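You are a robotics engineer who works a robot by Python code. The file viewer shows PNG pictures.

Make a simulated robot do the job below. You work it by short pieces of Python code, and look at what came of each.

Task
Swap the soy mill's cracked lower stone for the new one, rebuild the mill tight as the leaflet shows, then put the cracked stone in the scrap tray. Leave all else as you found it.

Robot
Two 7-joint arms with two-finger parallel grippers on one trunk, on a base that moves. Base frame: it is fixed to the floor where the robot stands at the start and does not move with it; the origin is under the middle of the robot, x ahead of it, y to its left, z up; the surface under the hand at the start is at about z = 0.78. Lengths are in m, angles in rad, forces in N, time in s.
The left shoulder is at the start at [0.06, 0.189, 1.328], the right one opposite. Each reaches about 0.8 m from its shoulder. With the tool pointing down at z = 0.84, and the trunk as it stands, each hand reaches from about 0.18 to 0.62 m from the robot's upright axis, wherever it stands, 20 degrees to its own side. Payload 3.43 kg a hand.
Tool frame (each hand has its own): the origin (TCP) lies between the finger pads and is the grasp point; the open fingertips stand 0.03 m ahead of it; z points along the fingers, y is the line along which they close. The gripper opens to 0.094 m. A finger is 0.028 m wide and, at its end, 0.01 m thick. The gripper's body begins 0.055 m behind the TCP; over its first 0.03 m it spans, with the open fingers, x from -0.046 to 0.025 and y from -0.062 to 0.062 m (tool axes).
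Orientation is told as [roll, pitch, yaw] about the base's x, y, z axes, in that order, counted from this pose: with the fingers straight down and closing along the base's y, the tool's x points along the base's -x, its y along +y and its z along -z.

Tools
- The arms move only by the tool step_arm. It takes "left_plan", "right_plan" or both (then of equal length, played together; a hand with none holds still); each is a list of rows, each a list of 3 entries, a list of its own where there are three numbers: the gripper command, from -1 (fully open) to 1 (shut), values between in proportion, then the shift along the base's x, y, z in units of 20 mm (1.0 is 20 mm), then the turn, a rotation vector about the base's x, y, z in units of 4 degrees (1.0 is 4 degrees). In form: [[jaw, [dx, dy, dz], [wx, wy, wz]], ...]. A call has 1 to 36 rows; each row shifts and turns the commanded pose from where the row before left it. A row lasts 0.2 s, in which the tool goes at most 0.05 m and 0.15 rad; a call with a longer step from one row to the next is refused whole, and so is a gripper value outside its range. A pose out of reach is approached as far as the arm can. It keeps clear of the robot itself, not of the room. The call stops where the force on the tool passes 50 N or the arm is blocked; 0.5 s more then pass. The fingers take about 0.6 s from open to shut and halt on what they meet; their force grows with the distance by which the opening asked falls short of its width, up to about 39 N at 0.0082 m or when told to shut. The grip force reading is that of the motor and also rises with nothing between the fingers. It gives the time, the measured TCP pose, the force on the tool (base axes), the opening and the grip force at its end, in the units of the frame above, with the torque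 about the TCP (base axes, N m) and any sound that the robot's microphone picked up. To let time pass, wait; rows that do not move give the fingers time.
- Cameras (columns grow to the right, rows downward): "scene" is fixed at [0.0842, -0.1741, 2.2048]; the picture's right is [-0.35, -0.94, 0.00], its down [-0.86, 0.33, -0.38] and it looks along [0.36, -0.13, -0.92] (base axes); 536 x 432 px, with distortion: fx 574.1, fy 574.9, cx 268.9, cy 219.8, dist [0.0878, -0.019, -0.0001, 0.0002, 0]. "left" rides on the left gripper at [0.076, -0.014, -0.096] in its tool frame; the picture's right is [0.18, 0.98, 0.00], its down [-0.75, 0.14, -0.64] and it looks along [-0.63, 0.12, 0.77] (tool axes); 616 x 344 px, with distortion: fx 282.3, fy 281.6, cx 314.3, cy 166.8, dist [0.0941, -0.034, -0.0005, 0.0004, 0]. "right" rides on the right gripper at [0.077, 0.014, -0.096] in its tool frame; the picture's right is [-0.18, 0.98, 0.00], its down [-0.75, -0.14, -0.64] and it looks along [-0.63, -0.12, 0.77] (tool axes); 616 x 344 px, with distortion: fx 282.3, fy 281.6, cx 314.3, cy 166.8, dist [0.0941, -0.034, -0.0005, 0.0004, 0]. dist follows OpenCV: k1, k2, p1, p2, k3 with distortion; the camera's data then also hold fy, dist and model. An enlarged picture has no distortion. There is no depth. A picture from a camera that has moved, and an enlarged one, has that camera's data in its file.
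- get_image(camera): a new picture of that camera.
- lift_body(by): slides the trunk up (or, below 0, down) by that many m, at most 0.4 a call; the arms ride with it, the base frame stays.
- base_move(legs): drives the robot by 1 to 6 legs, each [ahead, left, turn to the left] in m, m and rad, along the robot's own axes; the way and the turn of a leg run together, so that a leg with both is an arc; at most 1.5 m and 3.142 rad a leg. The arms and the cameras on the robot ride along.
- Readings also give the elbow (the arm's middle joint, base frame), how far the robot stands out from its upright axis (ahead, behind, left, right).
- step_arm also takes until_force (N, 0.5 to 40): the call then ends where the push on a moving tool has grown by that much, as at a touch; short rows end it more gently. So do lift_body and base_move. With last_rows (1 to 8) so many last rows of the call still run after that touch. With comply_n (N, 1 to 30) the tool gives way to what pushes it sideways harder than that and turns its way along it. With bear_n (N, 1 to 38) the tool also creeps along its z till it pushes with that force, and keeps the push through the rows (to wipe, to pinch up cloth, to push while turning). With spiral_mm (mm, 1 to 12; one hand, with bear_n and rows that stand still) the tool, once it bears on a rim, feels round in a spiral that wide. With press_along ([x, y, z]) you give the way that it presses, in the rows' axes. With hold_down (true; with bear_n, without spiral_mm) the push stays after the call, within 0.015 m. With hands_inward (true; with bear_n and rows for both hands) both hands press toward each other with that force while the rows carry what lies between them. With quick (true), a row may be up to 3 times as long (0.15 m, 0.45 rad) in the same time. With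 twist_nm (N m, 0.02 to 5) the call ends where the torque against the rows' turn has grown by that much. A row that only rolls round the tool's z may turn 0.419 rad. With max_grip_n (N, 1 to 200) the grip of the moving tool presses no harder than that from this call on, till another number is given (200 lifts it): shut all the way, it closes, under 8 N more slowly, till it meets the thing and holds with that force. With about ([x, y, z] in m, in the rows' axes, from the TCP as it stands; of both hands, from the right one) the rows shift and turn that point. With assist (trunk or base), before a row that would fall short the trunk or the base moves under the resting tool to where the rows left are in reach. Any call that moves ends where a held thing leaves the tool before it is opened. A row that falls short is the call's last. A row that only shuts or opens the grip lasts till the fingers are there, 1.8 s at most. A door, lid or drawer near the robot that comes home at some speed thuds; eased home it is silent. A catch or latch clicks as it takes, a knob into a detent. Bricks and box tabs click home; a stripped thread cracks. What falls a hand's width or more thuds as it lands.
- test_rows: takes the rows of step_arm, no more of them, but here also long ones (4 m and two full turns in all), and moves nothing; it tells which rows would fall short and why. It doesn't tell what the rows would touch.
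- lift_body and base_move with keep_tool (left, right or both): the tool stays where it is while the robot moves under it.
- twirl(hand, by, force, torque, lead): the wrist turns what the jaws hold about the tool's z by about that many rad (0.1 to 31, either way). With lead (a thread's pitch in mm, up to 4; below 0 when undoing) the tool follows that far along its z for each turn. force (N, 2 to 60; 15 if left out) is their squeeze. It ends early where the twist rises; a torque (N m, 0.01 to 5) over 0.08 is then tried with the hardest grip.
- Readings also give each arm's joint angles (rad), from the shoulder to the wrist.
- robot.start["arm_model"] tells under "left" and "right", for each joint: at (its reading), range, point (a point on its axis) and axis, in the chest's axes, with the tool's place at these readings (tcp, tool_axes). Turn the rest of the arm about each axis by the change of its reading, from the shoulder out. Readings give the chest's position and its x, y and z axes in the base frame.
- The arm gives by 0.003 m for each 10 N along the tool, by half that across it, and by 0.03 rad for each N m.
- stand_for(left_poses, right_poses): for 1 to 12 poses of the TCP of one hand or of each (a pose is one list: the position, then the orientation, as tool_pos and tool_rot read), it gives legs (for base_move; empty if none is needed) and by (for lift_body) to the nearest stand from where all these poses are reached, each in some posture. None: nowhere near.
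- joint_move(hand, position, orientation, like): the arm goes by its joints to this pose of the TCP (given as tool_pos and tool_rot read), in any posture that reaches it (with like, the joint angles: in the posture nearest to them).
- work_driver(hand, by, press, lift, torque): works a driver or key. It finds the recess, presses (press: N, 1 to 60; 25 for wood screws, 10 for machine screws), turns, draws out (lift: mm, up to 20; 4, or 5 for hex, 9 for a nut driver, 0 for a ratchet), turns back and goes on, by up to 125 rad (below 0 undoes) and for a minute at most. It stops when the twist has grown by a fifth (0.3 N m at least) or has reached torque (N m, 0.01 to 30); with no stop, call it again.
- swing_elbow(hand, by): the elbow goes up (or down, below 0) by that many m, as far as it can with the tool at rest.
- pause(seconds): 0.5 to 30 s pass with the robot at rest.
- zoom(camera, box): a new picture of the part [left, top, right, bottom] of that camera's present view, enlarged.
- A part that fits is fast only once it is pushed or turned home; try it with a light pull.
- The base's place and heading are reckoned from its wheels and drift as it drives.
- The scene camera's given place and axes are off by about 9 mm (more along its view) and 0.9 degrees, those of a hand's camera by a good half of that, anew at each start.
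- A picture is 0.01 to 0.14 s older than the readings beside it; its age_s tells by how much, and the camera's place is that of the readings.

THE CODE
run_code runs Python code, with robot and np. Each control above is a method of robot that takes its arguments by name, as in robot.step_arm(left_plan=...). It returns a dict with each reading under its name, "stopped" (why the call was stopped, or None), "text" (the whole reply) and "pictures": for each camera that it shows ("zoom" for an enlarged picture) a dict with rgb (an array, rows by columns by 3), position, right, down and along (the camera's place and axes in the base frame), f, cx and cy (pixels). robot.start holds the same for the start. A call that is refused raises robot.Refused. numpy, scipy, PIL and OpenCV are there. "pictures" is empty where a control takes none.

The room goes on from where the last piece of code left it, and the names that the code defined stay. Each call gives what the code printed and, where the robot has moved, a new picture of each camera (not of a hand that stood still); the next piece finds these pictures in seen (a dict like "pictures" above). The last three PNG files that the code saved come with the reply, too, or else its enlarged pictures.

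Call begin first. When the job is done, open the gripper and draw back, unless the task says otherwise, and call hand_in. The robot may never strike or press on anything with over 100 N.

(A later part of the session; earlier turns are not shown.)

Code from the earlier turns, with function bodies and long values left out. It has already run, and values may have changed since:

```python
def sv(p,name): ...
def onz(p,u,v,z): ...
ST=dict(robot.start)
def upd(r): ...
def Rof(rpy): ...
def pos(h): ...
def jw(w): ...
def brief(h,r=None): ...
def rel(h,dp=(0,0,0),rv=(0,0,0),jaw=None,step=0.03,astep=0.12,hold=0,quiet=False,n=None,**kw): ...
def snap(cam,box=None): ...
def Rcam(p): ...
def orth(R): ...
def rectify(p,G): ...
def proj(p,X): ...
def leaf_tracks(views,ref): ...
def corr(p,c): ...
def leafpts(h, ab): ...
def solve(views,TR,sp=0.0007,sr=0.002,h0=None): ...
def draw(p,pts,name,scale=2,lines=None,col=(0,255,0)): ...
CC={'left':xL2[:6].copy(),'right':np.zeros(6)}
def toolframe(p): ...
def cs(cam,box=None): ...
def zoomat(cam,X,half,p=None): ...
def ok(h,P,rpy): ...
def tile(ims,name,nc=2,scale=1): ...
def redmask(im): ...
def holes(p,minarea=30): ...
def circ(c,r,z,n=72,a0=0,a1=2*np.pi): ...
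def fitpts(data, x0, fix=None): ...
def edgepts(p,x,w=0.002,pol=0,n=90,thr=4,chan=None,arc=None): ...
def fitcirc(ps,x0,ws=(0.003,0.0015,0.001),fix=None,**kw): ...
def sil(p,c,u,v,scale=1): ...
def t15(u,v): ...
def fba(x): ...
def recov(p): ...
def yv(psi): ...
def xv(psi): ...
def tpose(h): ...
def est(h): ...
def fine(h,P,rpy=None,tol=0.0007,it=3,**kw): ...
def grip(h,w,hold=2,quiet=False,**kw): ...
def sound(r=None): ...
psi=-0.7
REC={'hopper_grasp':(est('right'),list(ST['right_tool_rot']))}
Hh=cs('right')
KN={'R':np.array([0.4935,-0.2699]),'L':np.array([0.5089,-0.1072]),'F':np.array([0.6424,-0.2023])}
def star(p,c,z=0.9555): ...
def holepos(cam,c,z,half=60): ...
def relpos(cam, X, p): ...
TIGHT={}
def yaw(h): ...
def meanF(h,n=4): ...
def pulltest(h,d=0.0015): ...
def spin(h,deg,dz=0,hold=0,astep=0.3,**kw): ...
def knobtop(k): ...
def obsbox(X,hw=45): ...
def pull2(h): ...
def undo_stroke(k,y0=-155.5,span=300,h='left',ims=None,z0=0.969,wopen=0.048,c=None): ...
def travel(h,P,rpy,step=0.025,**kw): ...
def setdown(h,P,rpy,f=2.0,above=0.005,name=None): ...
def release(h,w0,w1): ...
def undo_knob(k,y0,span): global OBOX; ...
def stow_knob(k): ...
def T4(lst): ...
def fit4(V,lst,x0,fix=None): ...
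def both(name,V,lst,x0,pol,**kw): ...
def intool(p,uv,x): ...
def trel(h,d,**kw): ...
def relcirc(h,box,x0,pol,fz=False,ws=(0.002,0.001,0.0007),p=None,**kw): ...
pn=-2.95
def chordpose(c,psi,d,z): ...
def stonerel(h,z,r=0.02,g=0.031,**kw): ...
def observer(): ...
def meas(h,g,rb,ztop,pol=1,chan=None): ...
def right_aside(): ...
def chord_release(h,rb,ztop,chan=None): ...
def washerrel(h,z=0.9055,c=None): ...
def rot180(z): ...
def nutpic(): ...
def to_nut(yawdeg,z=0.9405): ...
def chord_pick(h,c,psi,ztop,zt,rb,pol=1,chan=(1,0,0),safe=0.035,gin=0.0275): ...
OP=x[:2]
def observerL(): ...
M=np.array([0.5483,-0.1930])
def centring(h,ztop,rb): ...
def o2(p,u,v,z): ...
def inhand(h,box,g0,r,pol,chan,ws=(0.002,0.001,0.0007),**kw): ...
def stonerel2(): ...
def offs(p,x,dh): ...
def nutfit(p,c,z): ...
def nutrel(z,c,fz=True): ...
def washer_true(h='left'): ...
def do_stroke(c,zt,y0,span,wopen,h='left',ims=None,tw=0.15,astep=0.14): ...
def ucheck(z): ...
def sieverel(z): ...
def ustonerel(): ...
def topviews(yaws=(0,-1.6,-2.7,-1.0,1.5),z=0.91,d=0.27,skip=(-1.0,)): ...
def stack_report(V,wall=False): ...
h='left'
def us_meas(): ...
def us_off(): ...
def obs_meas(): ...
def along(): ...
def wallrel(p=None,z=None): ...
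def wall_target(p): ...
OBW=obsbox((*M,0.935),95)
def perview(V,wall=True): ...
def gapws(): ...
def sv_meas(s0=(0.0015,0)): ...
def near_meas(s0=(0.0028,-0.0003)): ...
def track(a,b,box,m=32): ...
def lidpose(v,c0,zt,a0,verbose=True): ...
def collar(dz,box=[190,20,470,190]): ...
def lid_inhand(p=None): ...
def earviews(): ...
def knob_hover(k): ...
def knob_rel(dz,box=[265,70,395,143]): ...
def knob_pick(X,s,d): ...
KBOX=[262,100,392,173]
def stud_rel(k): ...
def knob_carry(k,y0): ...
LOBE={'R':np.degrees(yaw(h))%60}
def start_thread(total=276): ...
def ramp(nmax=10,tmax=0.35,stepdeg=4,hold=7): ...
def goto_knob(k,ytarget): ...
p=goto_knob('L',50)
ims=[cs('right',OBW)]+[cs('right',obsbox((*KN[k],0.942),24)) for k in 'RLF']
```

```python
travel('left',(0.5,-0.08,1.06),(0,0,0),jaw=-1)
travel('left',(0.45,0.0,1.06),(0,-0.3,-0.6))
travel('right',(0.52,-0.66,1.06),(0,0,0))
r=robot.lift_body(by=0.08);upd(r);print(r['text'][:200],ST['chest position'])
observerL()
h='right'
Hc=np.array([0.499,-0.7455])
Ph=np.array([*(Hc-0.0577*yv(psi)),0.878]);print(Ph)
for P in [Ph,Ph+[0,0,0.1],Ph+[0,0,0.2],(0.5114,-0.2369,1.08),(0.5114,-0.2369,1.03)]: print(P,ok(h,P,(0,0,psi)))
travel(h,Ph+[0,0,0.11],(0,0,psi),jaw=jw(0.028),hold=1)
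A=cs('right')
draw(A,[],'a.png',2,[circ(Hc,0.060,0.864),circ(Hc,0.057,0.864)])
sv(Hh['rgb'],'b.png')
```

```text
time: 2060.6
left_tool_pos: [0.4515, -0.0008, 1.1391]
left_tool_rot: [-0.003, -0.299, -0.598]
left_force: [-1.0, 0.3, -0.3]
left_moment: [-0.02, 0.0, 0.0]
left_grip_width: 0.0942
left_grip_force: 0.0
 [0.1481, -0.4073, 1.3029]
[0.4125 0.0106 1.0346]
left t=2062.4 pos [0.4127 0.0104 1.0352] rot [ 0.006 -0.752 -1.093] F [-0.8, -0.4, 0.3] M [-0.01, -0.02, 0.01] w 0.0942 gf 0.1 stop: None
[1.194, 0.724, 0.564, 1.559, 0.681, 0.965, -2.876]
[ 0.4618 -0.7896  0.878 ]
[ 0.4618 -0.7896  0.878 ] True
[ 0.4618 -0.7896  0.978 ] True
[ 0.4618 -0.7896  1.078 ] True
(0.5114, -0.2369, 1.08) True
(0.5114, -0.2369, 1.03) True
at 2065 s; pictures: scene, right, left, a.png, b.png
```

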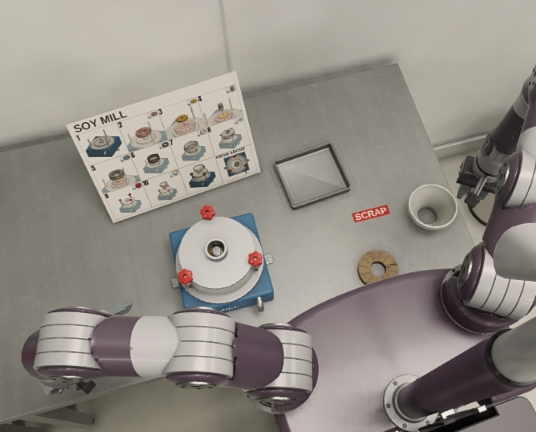

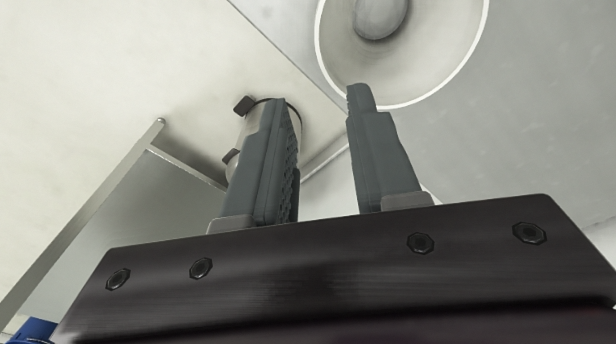

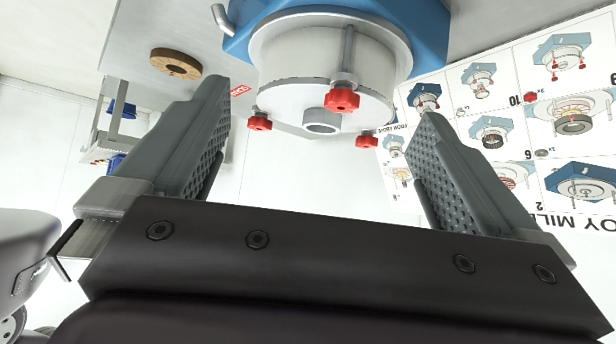

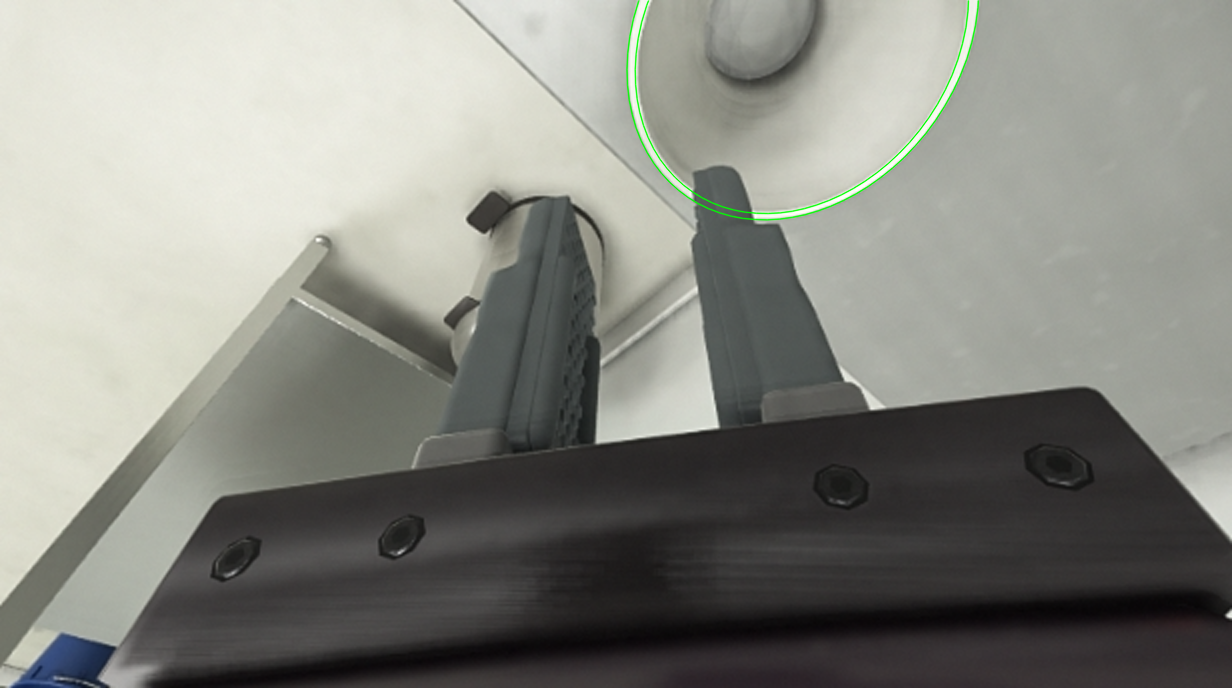

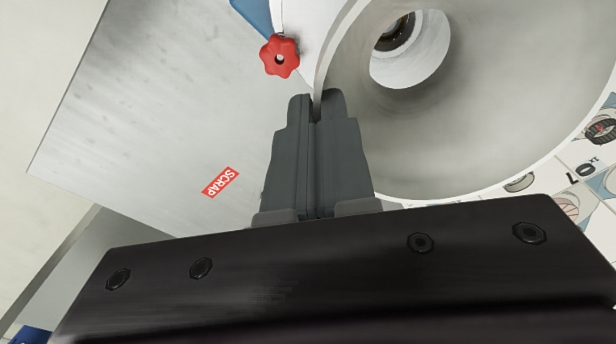

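```python
def hop_rel(p=None,dz=0.016,dy=0.0577,fz=False):
    p=p or cs('right');tp,tR=toolframe(p['raw'] if 'raw' in p else p)
    if 'raw' not in p: p=corr(p,CC['right'])
    cc=tp+tR@np.array([0,dy,dz])
    x=fitcirc([p],[cc[0],cc[1],0.0568,cc[2]],pol=1,fix={2:0.0568,3:cc[2]} if fz else {2:0.0568},ws=(0.003,0.0015,0.0008),n=240)
    d=tR.T@(np.array([*x[0][:2],x[0][3]])-tp);print('hopper',x,'in tool',d*1000)
    return d,draw(p,[],None,1,[circ(x[0],x[0][2],x[0][3])])
dref,im0=hop_rel(Hh)
travel(h,Ph+[0,0,0.04],(0,0,psi))
fine(h,Ph+[0,0,0.03],(0,0,psi),it=2)
d,im1=hop_rel(dz=0.044)
trel(h,(d[0],d[1]-0.0577,0),quiet=True)
r=rel(h,(0,0,-(d[2]-0.0155)),step=0.004,until_force=2.5,hold=1)
d,im2=hop_rel(dz=0.0155)
tile([im0,im1,im2],'a.png',nc=2)
```

```text
hopper (array([ 0.5476, -0.1931,  0.0568,  1.0972]), 0.16, 115) in tool [ 0.5799 57.2963 15.2632]
fine right err mm [-0.2436 -0.515   0.2284] rot [-0.003, 0.003, -0.706] F [-0.8, 0.3, 0.2] j [0.654, 1.147, 0.11, 1.963, 0.042, -0.073, 0.01]
hopper (array([ 0.5008, -0.7454,  0.0568,  0.8613]), 0.14, 130) in tool [-1.0482 59.3184 46.8096]
right t=2069.4 pos [ 0.4637 -0.7899  0.876 ] rot [-0.005  0.005 -0.705] F [-0.8, -0.7, 0.0] M [0.06, 0.02, 0.02] w 0.0281 gf 0.1 stop: None
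hopper (array([ 0.5024, -0.7453,  0.0568,  0.8621]), 0.1, 126) in tool [ 0.9029 57.4059 14.9025]
at 2069 s; pictures: scene, right, a.png
```

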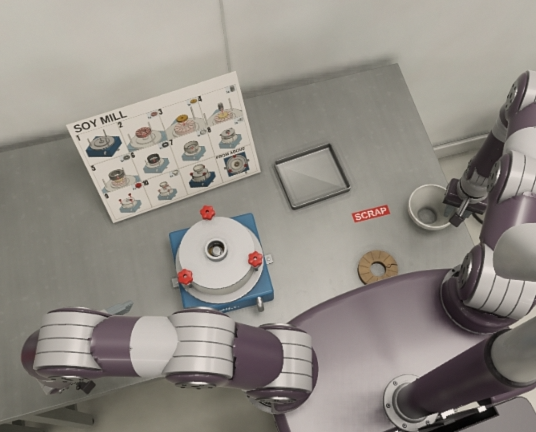

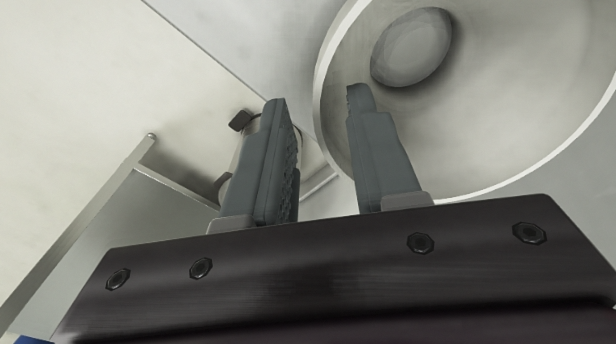

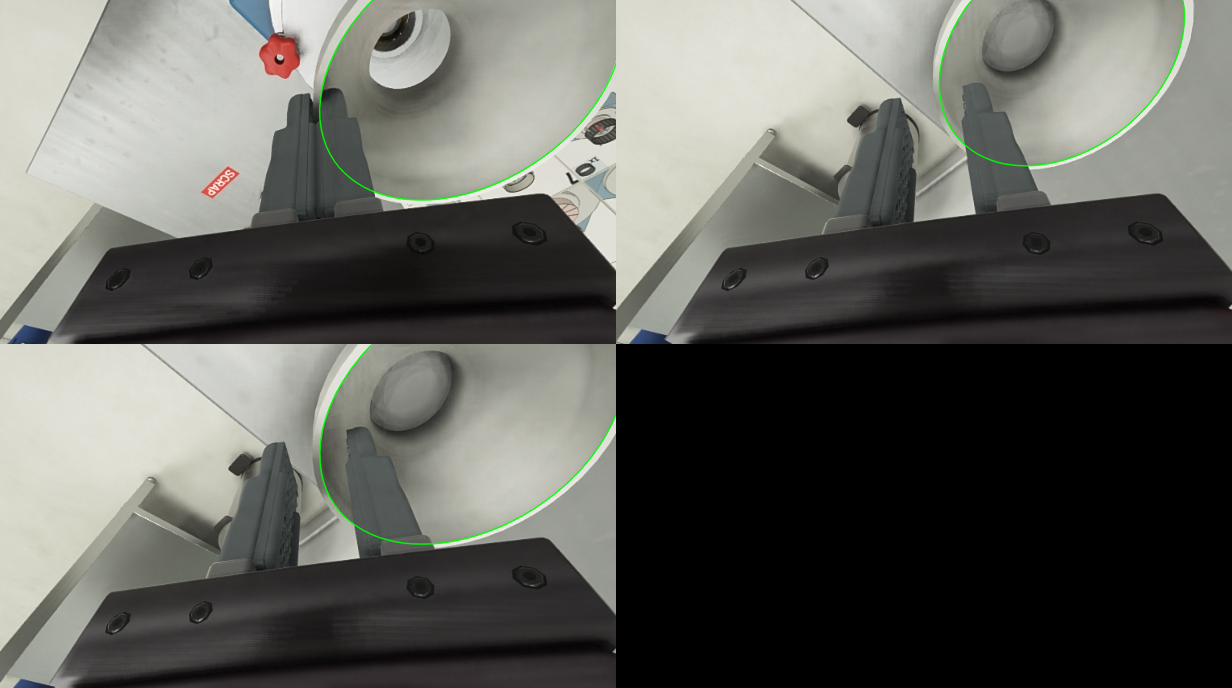

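```python
grip(h,0.013,hold=2,quiet=True)
grip(h,None,hold=4)
rel(h,(0,0,0.04),step=0.005,hold=3)
dH,im1=hop_rel(dz=0.0153)
tile([im0,im1],'a.png',nc=1,scale=1.5)
```

```text
right t=2071.8 pos [ 0.4649 -0.7912  0.8768] rot [ 0.002  0.011 -0.704] F [1.3, -0.3, 0.1] M [-0.03, 0.0, 0.0] w 0.0037 gf 38.7 stop: None
right t=2074.1 pos [ 0.4646 -0.7899  0.9165] rot [ 0.002  0.011 -0.704] F [0.0, -0.2, -0.9] M [-0.02, 0.03, -0.04] w 0.0037 gf 38.7 stop: None
hopper (array([ 0.5028, -0.7434,  0.0568,  0.9023]), 0.11, 113) in tool [ 0.3891 57.6557 15.0732]
at 2074 s; pictures: scene, right, a.png
```

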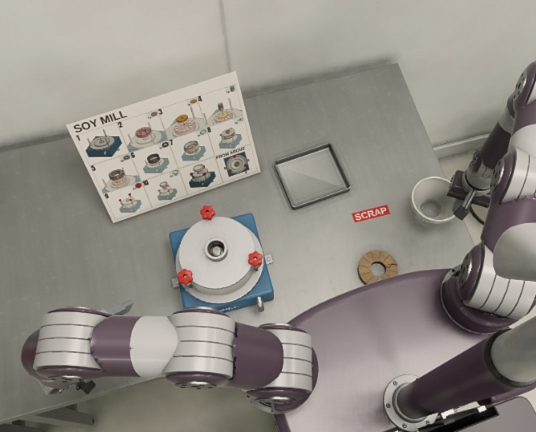

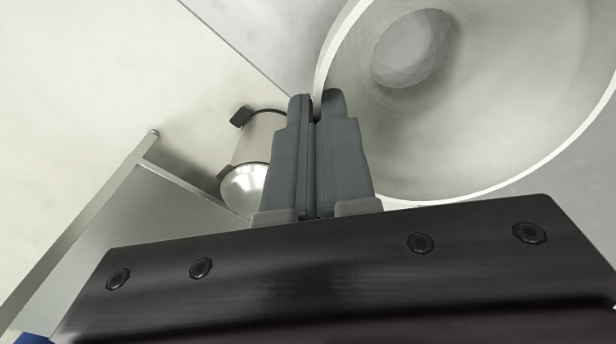

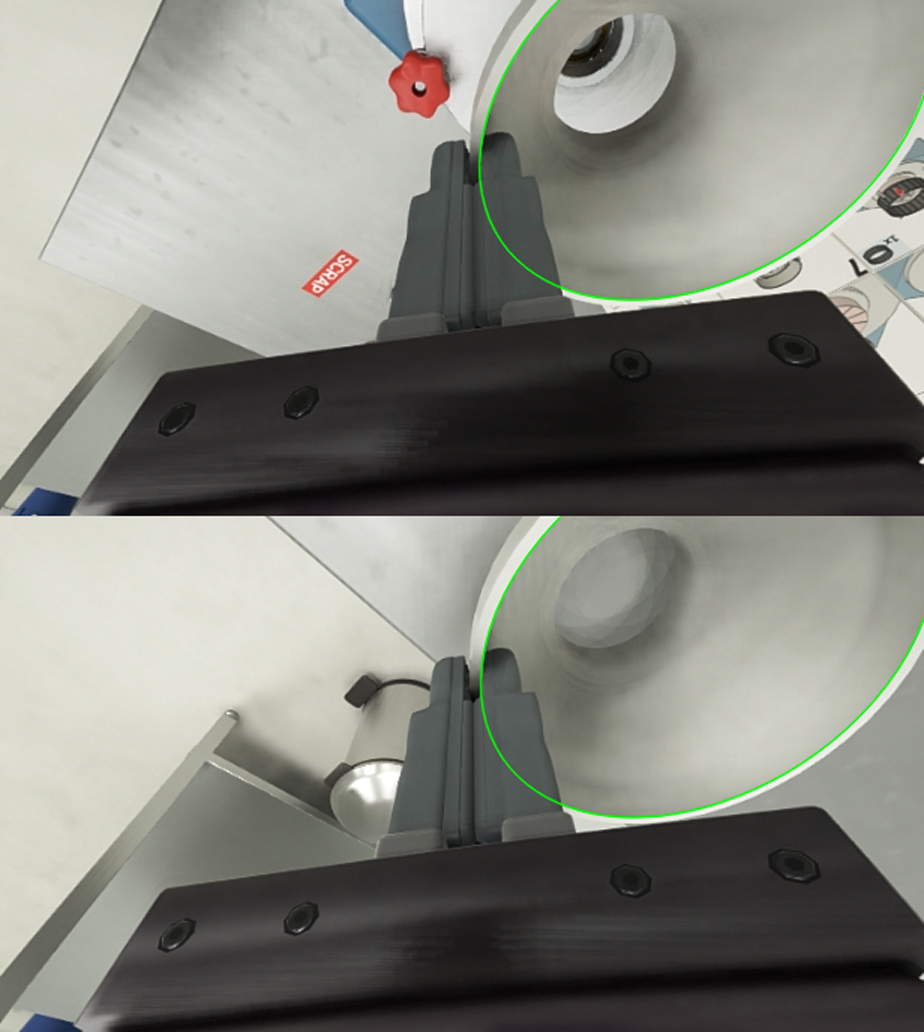

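```python
travel(h,(0.47,-0.76,1.085),(0,0,psi),step=0.02)
Gh2=np.array([*(M-(Rof((0,0,psi))@np.array([dH[0],dH[1],0]))[:2]),1.032]);print(Gh2,REC['hopper_grasp'])
travel(h,(*Gh2[:2],1.085),(0,0,psi),step=0.025)
fine(h,(*Gh2[:2],1.061),(0,0,psi),tol=0.0006)
d,im=hop_rel(dz=0.0153)
pL=zoomat('left',(*M,0.958),45)
tp,tR=tpose(h);cb=tp+tR@np.array([dH[0],dH[1],0.0995]);print(cb)
p=cs('right',[300,0,520,123])
tile([draw(pL,[],None,1,[circ(M,0.025,0.955),circ(cb,0.030,cb[2])]),pL,draw(p,[],None,1,[circ(M,0.020,0.955),circ(M,0.025,0.955),circ(cb,0.0265,cb[2])]),im],'a.png',nc=2)
```

```text
[ 0.5115 -0.2373  1.032 ] (array([ 0.5114, -0.2369,  1.0328]), [0.003, 0.003, -0.698])
fine right err mm [-0.9919 -0.2047 -0.1033] rot [0.001, -0.003, -0.697] F [0.0, -0.7, -1.2] j [-0.866, 0.965, -0.044, 1.585, -0.003, 0.63, 1.567]
hopper (array([ 0.5479, -0.1927,  0.0568,  1.0464]), 0.12, 114) in tool [ 0.271  57.3922 14.5998]
[ 0.5481 -0.1926  0.9615]
at 2083 s; pictures: scene, right, a.png
```

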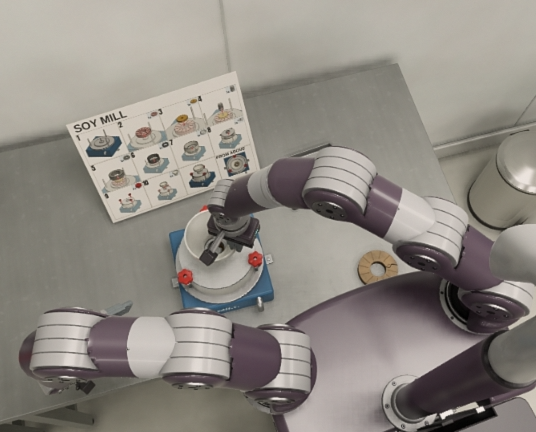

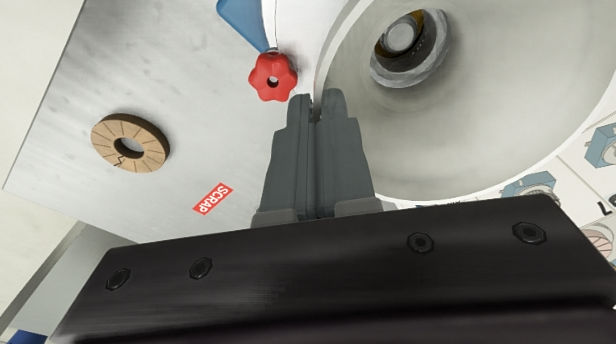

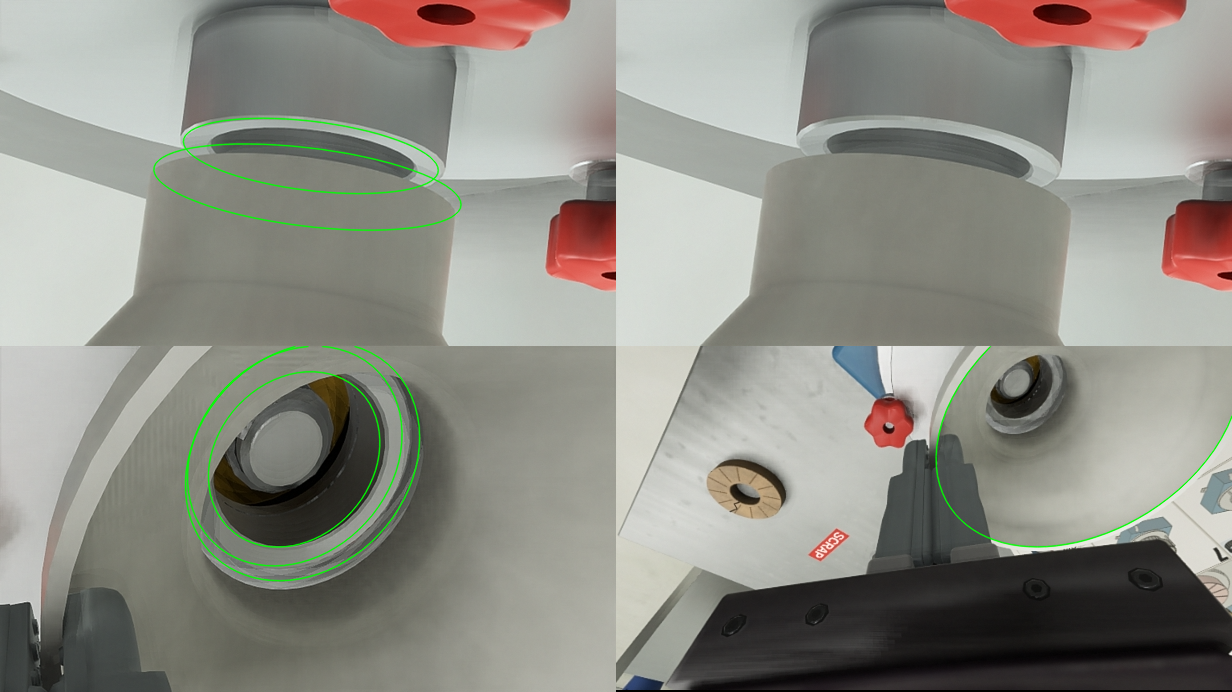

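```python
rel(h,(0.0009,0.0003,-0.003),hold=2,quiet=True)
pL0=zoomat('left',(*M,0.958),45)
r=rel(h,(0,0,-0.010),step=0.0008,until_force=2.5,hold=1)
print(est(h),meanF(h))
pL=zoomat('left',(*M,0.958),45)
tile([pL0,pL,cs('right',[300,0,520,123])],'a.png',nc=2)
```

```text
right t=2087.0 pos [ 0.5121 -0.2357  1.0487] rot [ 0.001 -0.003 -0.697] F [0.2, -0.5, -0.3] M [-0.02, 0.02, -0.01] w 0.0037 gf 39.0 stop: None
[ 0.5125 -0.2363  1.049 ] (array([ 0.2, -0.6, -1.3]), array([-0.01,  0.02, -0.03]))
at 2088 s; pictures: scene, right, a.png
```

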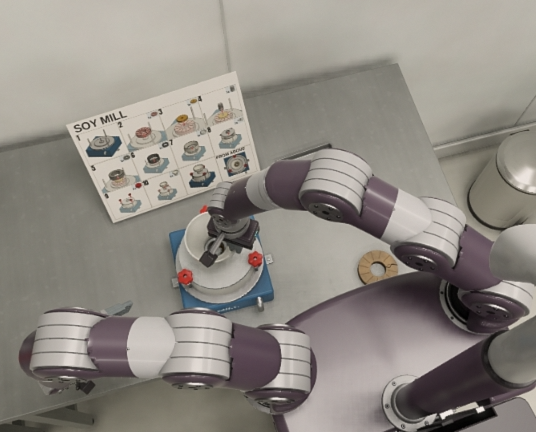

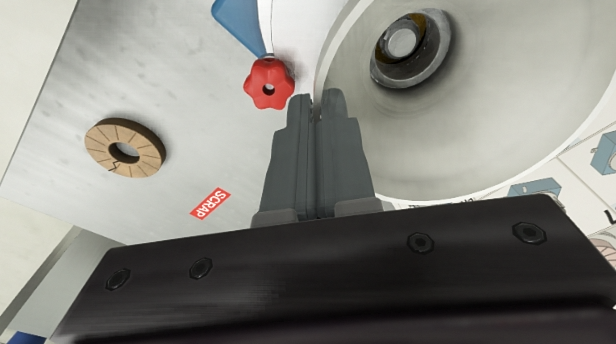

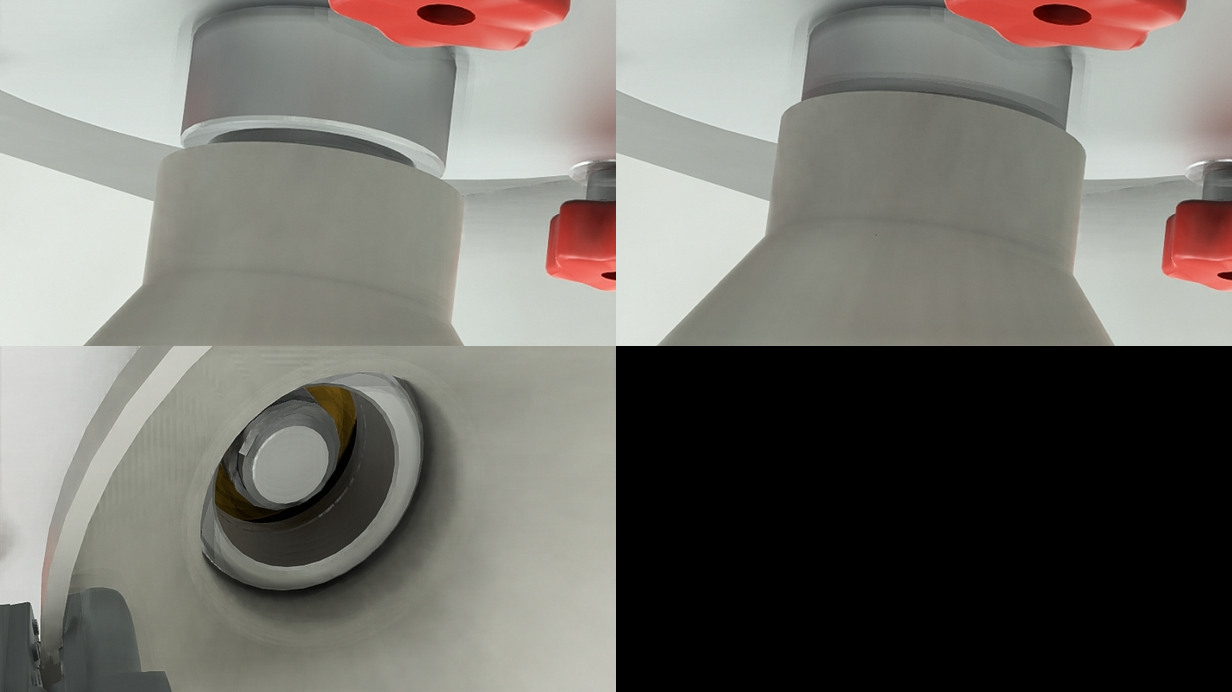

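```python
r=rel(h,(0,0,-0.021),step=0.001,until_force=3)
print(est(h),meanF(h),sound())
pL0=zoomat('left',(*M,0.945),45)
rel(h,(0,0,-0.0015),hold=4);print(est(h),sound())
pL=zoomat('left',(*M,0.945),45)
tile([pL0,pL,cs('right',[300,0,520,123]),cs('left',[200,20,440,155])],'a.png',nc=2)
```

```text
right t=2092.3 pos [ 0.5122 -0.2372  1.0306] rot [ 0.001 -0.003 -0.697] F [-0.4, 0.7, 0.3] M [0.01, 0.03, 0.03] w 0.0037 gf 38.9 stop: stopped in row 19 (right hand): the force on the tool changed by as much as was asked; the commanded pose now lies on the row's line, as far along as the tool got
[ 0.5118 -0.2364  1.0304] (array([ 0. , -0.6,  0. ]), array([0.  , 0.02, 0.01])) ["right joints allow a turn about the tool's z of: [1.396, -4.538]"]
right t=2094.3 pos [ 0.512  -0.2365  1.031 ] rot [ 0.001 -0.002 -0.707] F [0.7, -0.7, 1.6] M [0.03, -0.01, 0.0] w 0.0037 gf 39.1 stop: None
[ 0.5119 -0.2364  1.0307] ["right joints allow a turn about the tool's z of: [1.396, -4.538]"]
at 2094 s; pictures: scene, right, a.png
```

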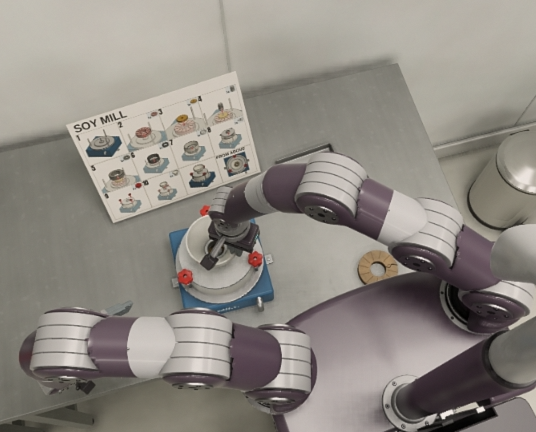

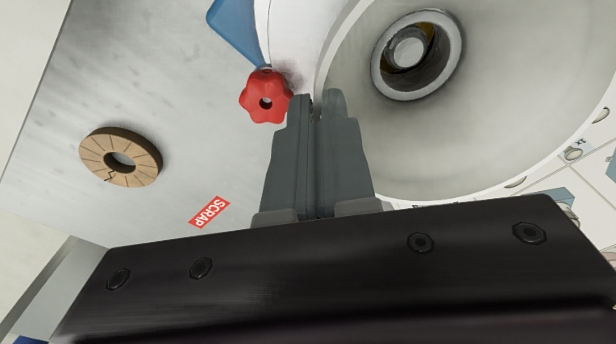

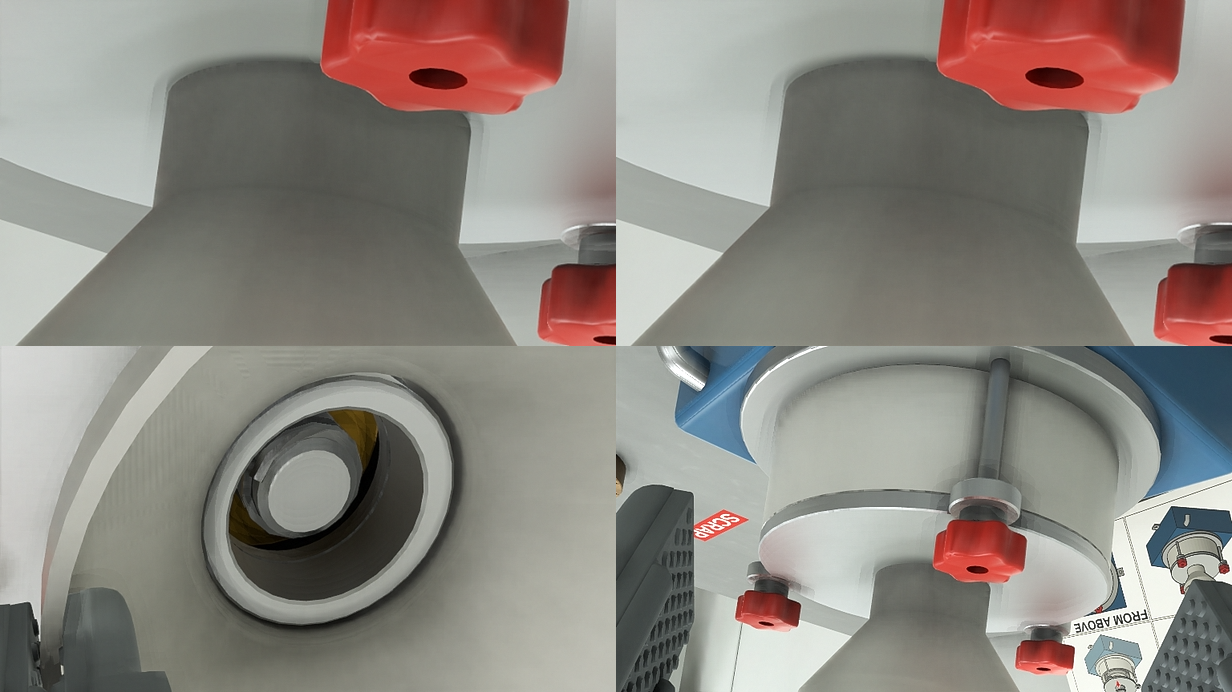

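```python
rel(h,(0,0,-0.0012),hold=4);print(est(h),[s for s in sound() if 'joints' not in s])
rel(h,(0,0,0.0014),hold=4)
grip(h,0.022,hold=3)
r=rel(h,(0,0,0.04),step=0.005,until_force=3,hold=1)
d,im=hop_rel(dz=0.055)
pL2=zoomat('left',(*M,0.945),45)
tile([im,pL2,cs('left'),pL],'a.png',nc=2)
```

```text
right t=2095.4 pos [ 0.5121 -0.2369  1.0308] rot [ 0.004  0.002 -0.703] F [0.5, 0.0, 4.2] M [0.14, 0.05, -0.01] w 0.0037 gf 39.1 stop: None
[ 0.5123 -0.2366  1.0309] []
right t=2096.5 pos [ 0.5126 -0.2372  1.0302] rot [-0.003  0.003 -0.704] F [-0.6, -0.3, 0.2] M [0.02, 0.05, 0.02] w 0.0037 gf 39.2 stop: None
right t=2097.7 pos [ 0.5114 -0.2367  1.0306] rot [-0.005  0.003 -0.704] F [0.4, 0.6, 0.1] M [-0.02, -0.01, 0.01] w 0.0217 gf 0.0 stop: None
right t=2099.7 pos [ 0.5107 -0.2375  1.0689] rot [-0.003  0.003 -0.704] F [0.6, 0.7, 1.4] M [0.02, -0.03, 0.0] w 0.0217 gf 0.0 stop: None
hopper (array([ 0.5506, -0.1919,  0.0568,  1.0146]), 0.16, 125) in tool [-0.4851 59.313  53.8959]
at 2100 s; pictures: scene, right, a.png
```

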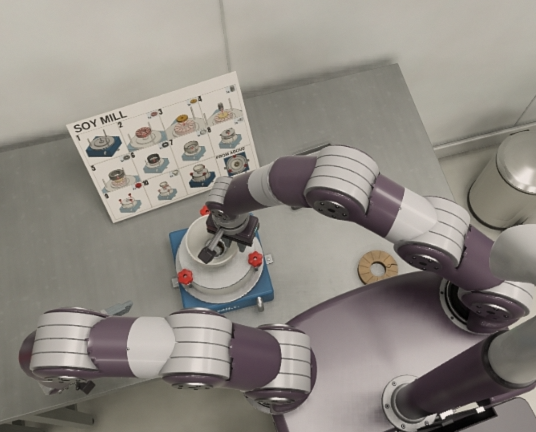

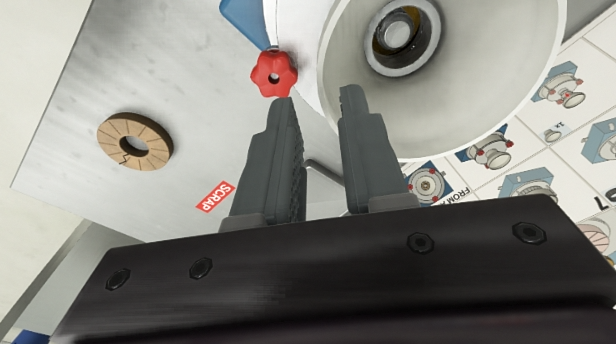

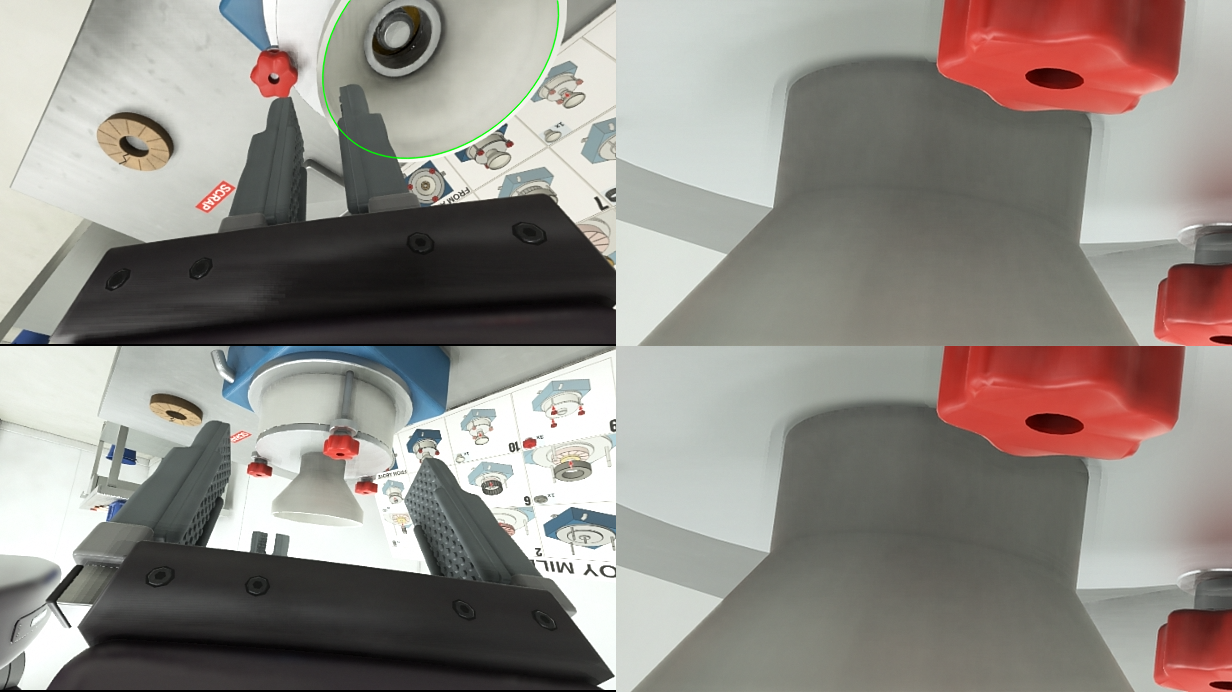

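```python
rel(h,(0,0,0.02),quiet=True)
travel(h,(0.55,-0.50,1.07),(0,0,-0.7),jaw=-1)
TR=np.array([0.71,-0.52])
travel(h,(0.60,-0.53,0.99),(0,0,0),hold=1)
A=cs('right')
for ps in (pn,-2.6,-2.2,-1.6,0,0.3):
    a=np.array([*(OP-0.029*xv(ps)),0.8135]);b=np.array([*(TR-0.029*xv(ps)),0.8155]);c=b+[0,0,0.06]
    print(ps,a,b,ok(h,a,(0,0,ps)),ok(h,b,(0,0,ps)),ok(h,c,(0,0,ps)))
draw(A,[(*TR,0.783)],'a.png',2,[circ(TR,0.05,0.783)])
print(ST['chest position'])
```

```text
right hand would fall short: row 20 (row 20: joint 7 at its end (1 is at the shoulder); short by 0.004 m and 0.052 rad; no clear posture reaches the last pose from here; it does with the base 0.1 m ahead and 0.0 to the left; it does with the tool turned by [0.
    right hand would fall short: row 20 (row 20: joint 7 at its end (1 is at the shoulder); short by 0.003 m and 0.052 rad; no clear posture reaches the last pose from here; it does with the base 0.1 m ahead and 0.0 to the left; it does with the tool turned by [0.
-2.95 [ 0.3818 -0.5712  0.8135] [ 0.6815 -0.5255  0.8155] True False False
-2.6 [ 0.3855 -0.5807  0.8135] [ 0.6852 -0.5349  0.8155] True True True
-2.2 [ 0.3932 -0.5892  0.8135] [ 0.6929 -0.5434  0.8155] True True True
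-1.6 [ 0.4095 -0.5947  0.8135] [ 0.7092 -0.549   0.8155] True True True
    right hand would fall short: row 5 (row 5: the arm is stretched; short by 0.016 m and 0.0 rad; the last pose is in reach with the trunk moved by -0.05 m; with assist the robot looks for a place from which the rows are in reach)
0 [ 0.4393 -0.5657  0.8135] [ 0.739  -0.52    0.8155] True False True
    right hand would fall short: row 5 (row 5: the arm is stretched; short by 0.016 m and 0.017 rad; the last pose is in reach with the trunk moved by -0.05 m; with assist the robot looks for a place from which the rows are in reach)
0.3 [ 0.438  -0.5571  0.8135] [ 0.7377 -0.5114  0.8155] True False True
[0.1488, -0.4067, 1.3052]
at 2105 s; pictures: scene, right, a.png
```

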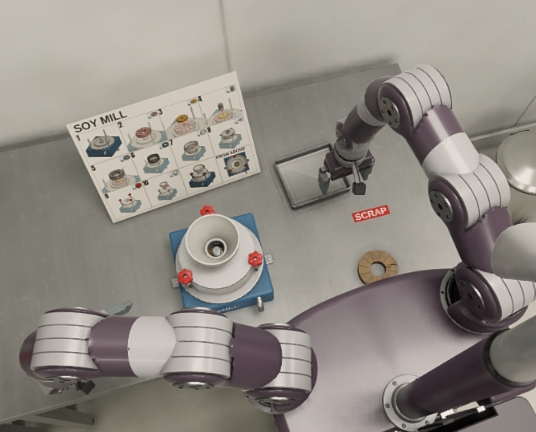

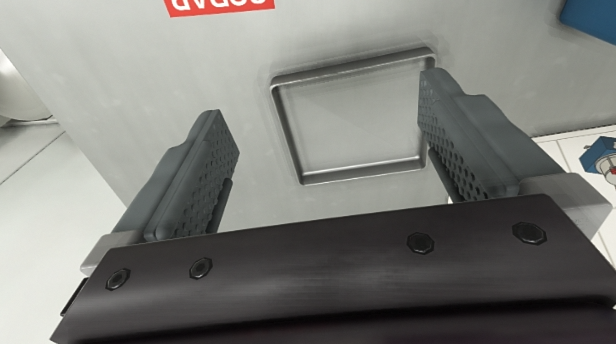

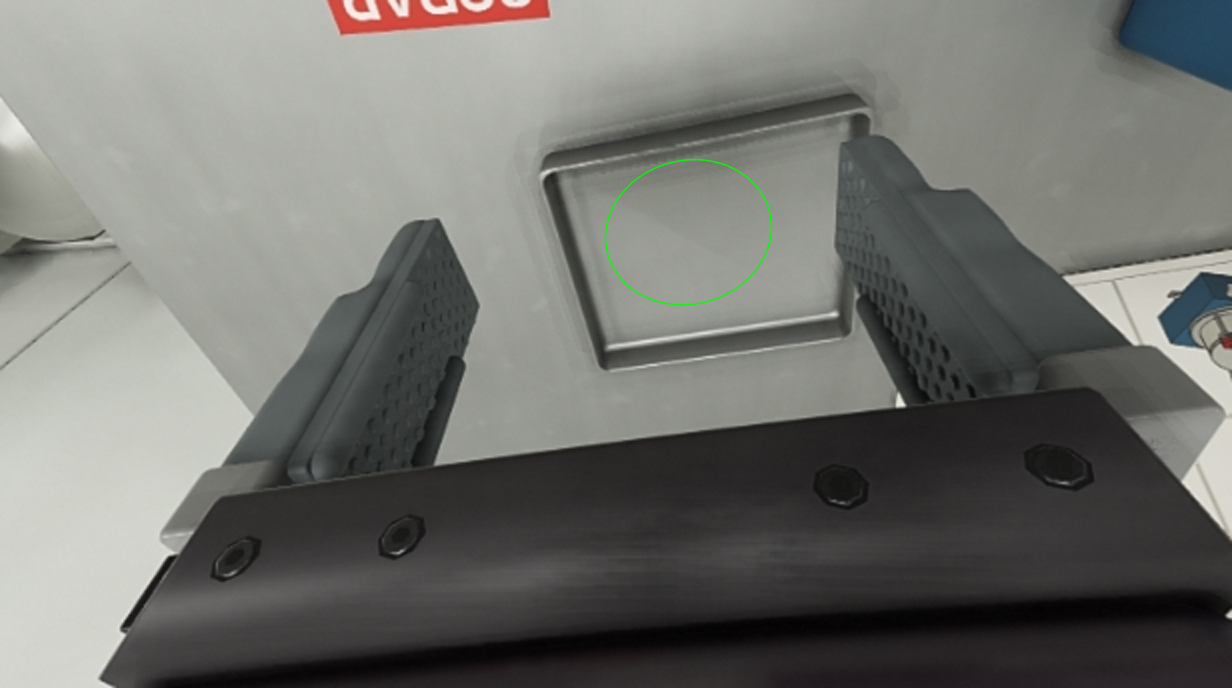

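```python
C4=np.array([onz(A,u,v,0.80) for u,v in [(270,86),(437,54),(424,168),(301,185)]]);print(C4,C4.mean(0))
TR=C4.mean(0)[:2]
ed=(C4[3]-C4[0])+(C4[2]-C4[1]);ty=np.arctan2(ed[1],ed[0]);print('tray yaw',np.degrees(ty))
r=robot.lift_body(by=-0.08,keep_tool='both');upd(r);print(r['stopped'],ST['chest position']);brief('left');brief('right')
ps=float(np.clip(ty,-0.2,0.2))
a=np.array([*(OP-0.029*xv(ps)),0.8135]);b=np.array([*(TR-[0.004,0]-0.029*xv(ps)),0.8155]);c=b+[0,0,0.06]
print(ps,a,b,ok(h,a,(0,0,ps)),ok(h,b,(0,0,ps)),ok(h,c,(0,0,ps)),ok(h,b+[0.008,0,0],(0,0,ps)))
travel(h,a+[0.006,0,0.075],(0,0,ps),hold=1)
d,p,x=meas(h,0.035,0.02,0.80,1,(1,0,-1))
draw(p,[],'a.png',2,[circ(x,0.02,x[3]),circ(x,0.05,x[3])])
```

```text
[[ 0.6453 -0.5909  0.8   ]
 [ 0.6463 -0.423   0.8   ]
 [ 0.7931 -0.4262  0.8   ]
 [ 0.7929 -0.5909  0.8   ]] [ 0.7194 -0.5078  0.8   ]
tray yaw -0.6393866782329559
None [0.1496, -0.4064, 1.2933]
left t=2107.9 pos [0.4119 0.0112 1.0358] rot [ 0.003 -0.75  -1.092] F [-1.0, 0.2, 0.6] M [0.02, -0.01, 0.01] w 0.0942 gf 0.0 stop: None
right t=2107.9 pos [ 0.6002 -0.5321  0.9902] rot [0.    0.    0.003] F [-0.5, 0.1, 1.0] M [0.02, 0.01, -0.02] w 0.0936 gf 0.1 stop: None
    right hand would fall short: row 5 (row 5: joint 6 at its end (1 is at the shoulder); short by 0.015 m and 0.0 rad; the last pose is in reach with the trunk moved by -0.05 m; with assist the robot looks for a place from which the rows are in reach)
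    right hand would fall short: row 5 (row 5: joint 6 at its end (1 is at the shoulder); short by 0.023 m and 0.0 rad; the last pose is in reach with the trunk moved by -0.1 m; with assist the robot looks for a place from which the rows are in reach)
-0.01115940272855464 [ 0.4393 -0.566   0.8135] [ 0.7444 -0.5081  0.8155] True False True False
centre [ 0.4107 -0.5646  0.8014] in tool mm [34.5127 -0.33   88.5123] 0.04 103
at 2110 s; pictures: scene, right, a.png
```

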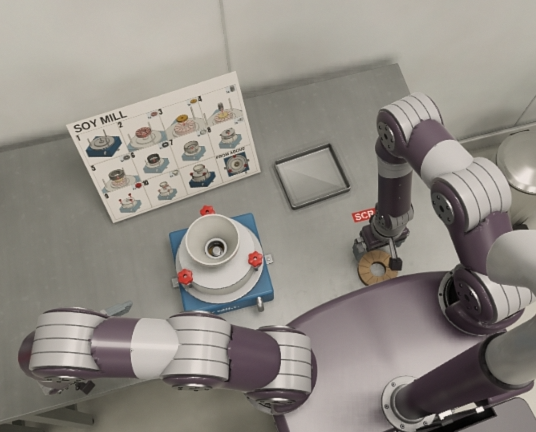

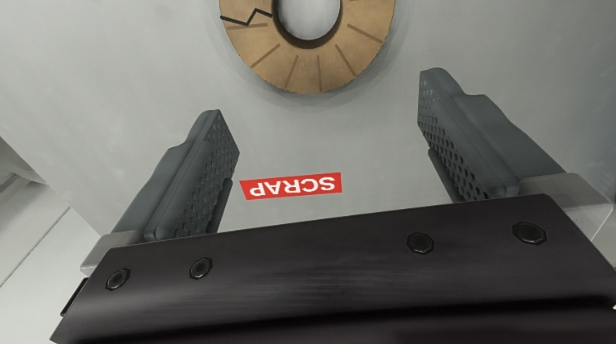

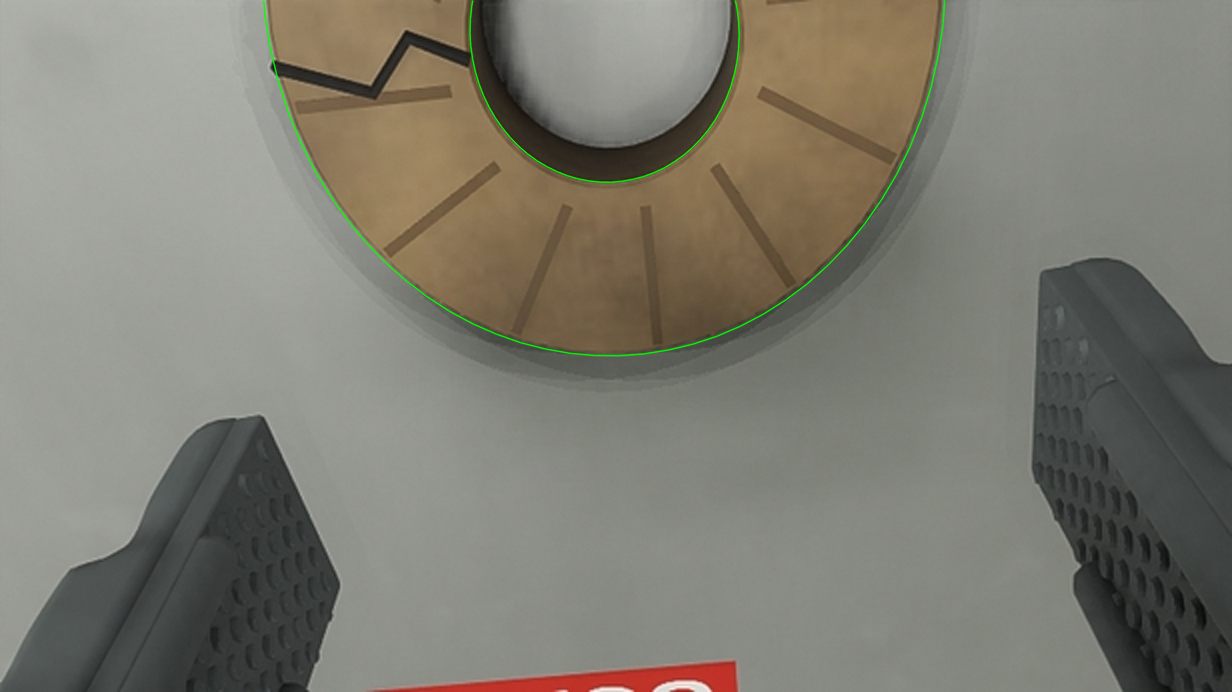

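```python
ps=-1.58
OP=np.array([0.4107,-0.5648])
b=np.array([*(TR-0.029*xv(ps)),0.8155])
print(b,ok(h,b,(0,0,ps)),ok(h,b+[0,0,0.06],(0,0,ps)),ok(h,b+[0,-0.008,0],(0,0,ps)),ok(h,b+[0,0,-0.005],(0,0,ps)))
dO,ims=chord_pick(h,OP,ps,0.8005,0.8145,0.02,chan=(1,0,-1))
tile(ims,'a.png',nc=2)
```

```text
[ 0.7191 -0.5368  0.8155] True True True True
fine right err mm [-0.3955 -0.5168 -0.5047] rot [0.0, -0.002, -1.58] F [0.2, -0.1, 0.1] j [0.026, 1.011, 0.74, 1.829, 0.0, -0.44, 1.555]
centre [ 0.4107 -0.5635  0.8003] in tool mm [35.3557  0.3873 48.2872] 0.05 118
centre [ 0.4118 -0.5645  0.7995] in tool mm [35.0398  0.416  14.7875] 0.03 114
right t=2120.0 pos [ 0.4104 -0.5921  0.8149] rot [ 0.    -0.002 -1.58 ] F [-0.2, 0.3, 0.1] M [0.01, 0.02, 0.02] w 0.0937 gf 0.2 stop: None
centre [ 0.4101 -0.5644  0.8001] in tool mm [27.0119  0.1273 16.1546] 0.03 133
right t=2121.6 pos [ 0.4114 -0.5914  0.8155] rot [-0.002 -0.001 -1.57 ] F [-0.2, 0.3, 1.5] M [-0.01, 0.2, -0.03] w 0.093 gf 38.7 stop: None
centre [ 0.4112 -0.564   0.8007] in tool mm [27.093   0.1494 15.9874] 0.03 132
at 2122 s; pictures: scene, right, a.png
```

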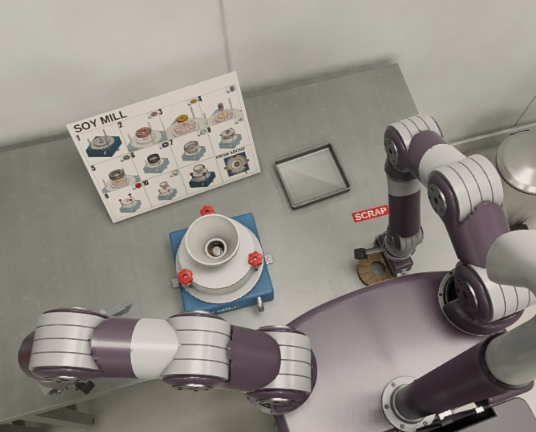

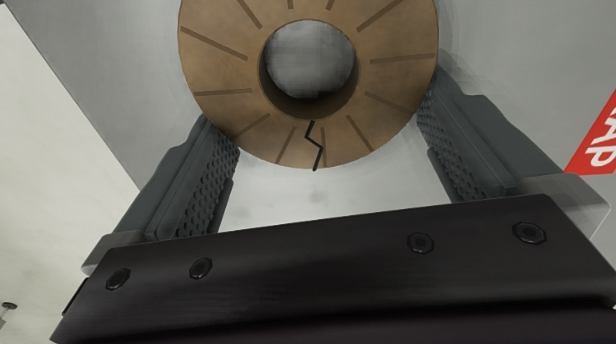

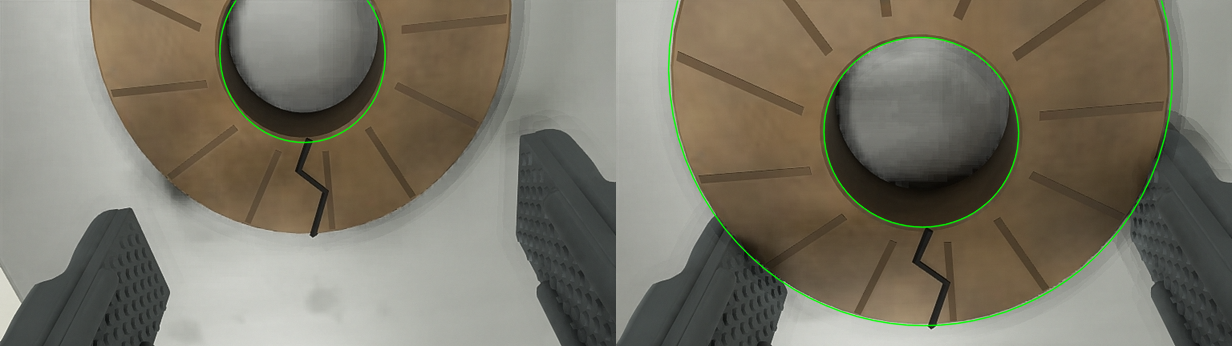

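```python
rel(h,(0,0,0.01),step=0.002,hold=5)
d1,p1,x=inhand(h,[150,0,470,180],dO,0.02,1,(1,0,-1))
assert abs(d1[0]-dO[0])<0.002 and abs(d1[2]-dO[2])<0.003 and ST['right_grip_width']>0.09
rel(h,(0,0,0.035),step=0.006,hold=3)
d2,p2,x=inhand(h,[150,0,470,180],dO,0.02,1,(1,0,-1))
tile([p1,p2],'a.png',nc=2)
```

```text
right t=2123.7 pos [ 0.4096 -0.5924  0.8259] rot [-0.002  0.001 -1.57 ] F [-1.5, -0.3, -3.7] M [-0.09, -0.05, 0.01] w 0.093 gf 38.6 stop: None
centre [ 0.4101 -0.5641  0.8095] in tool mm [27.1092  0.1383 15.9505] 0.02 126
right t=2125.6 pos [ 0.4095 -0.5935  0.8607] rot [-0.002  0.001 -1.57 ] F [0.0, -0.4, -2.7] M [-0.08, 0.05, -0.01] w 0.093 gf 38.6 stop: None
centre [ 0.4107 -0.5647  0.8459] in tool mm [27.123   0.1602 15.834 ] 0.03 124
at 2126 s; pictures: scene, right, a.png
```

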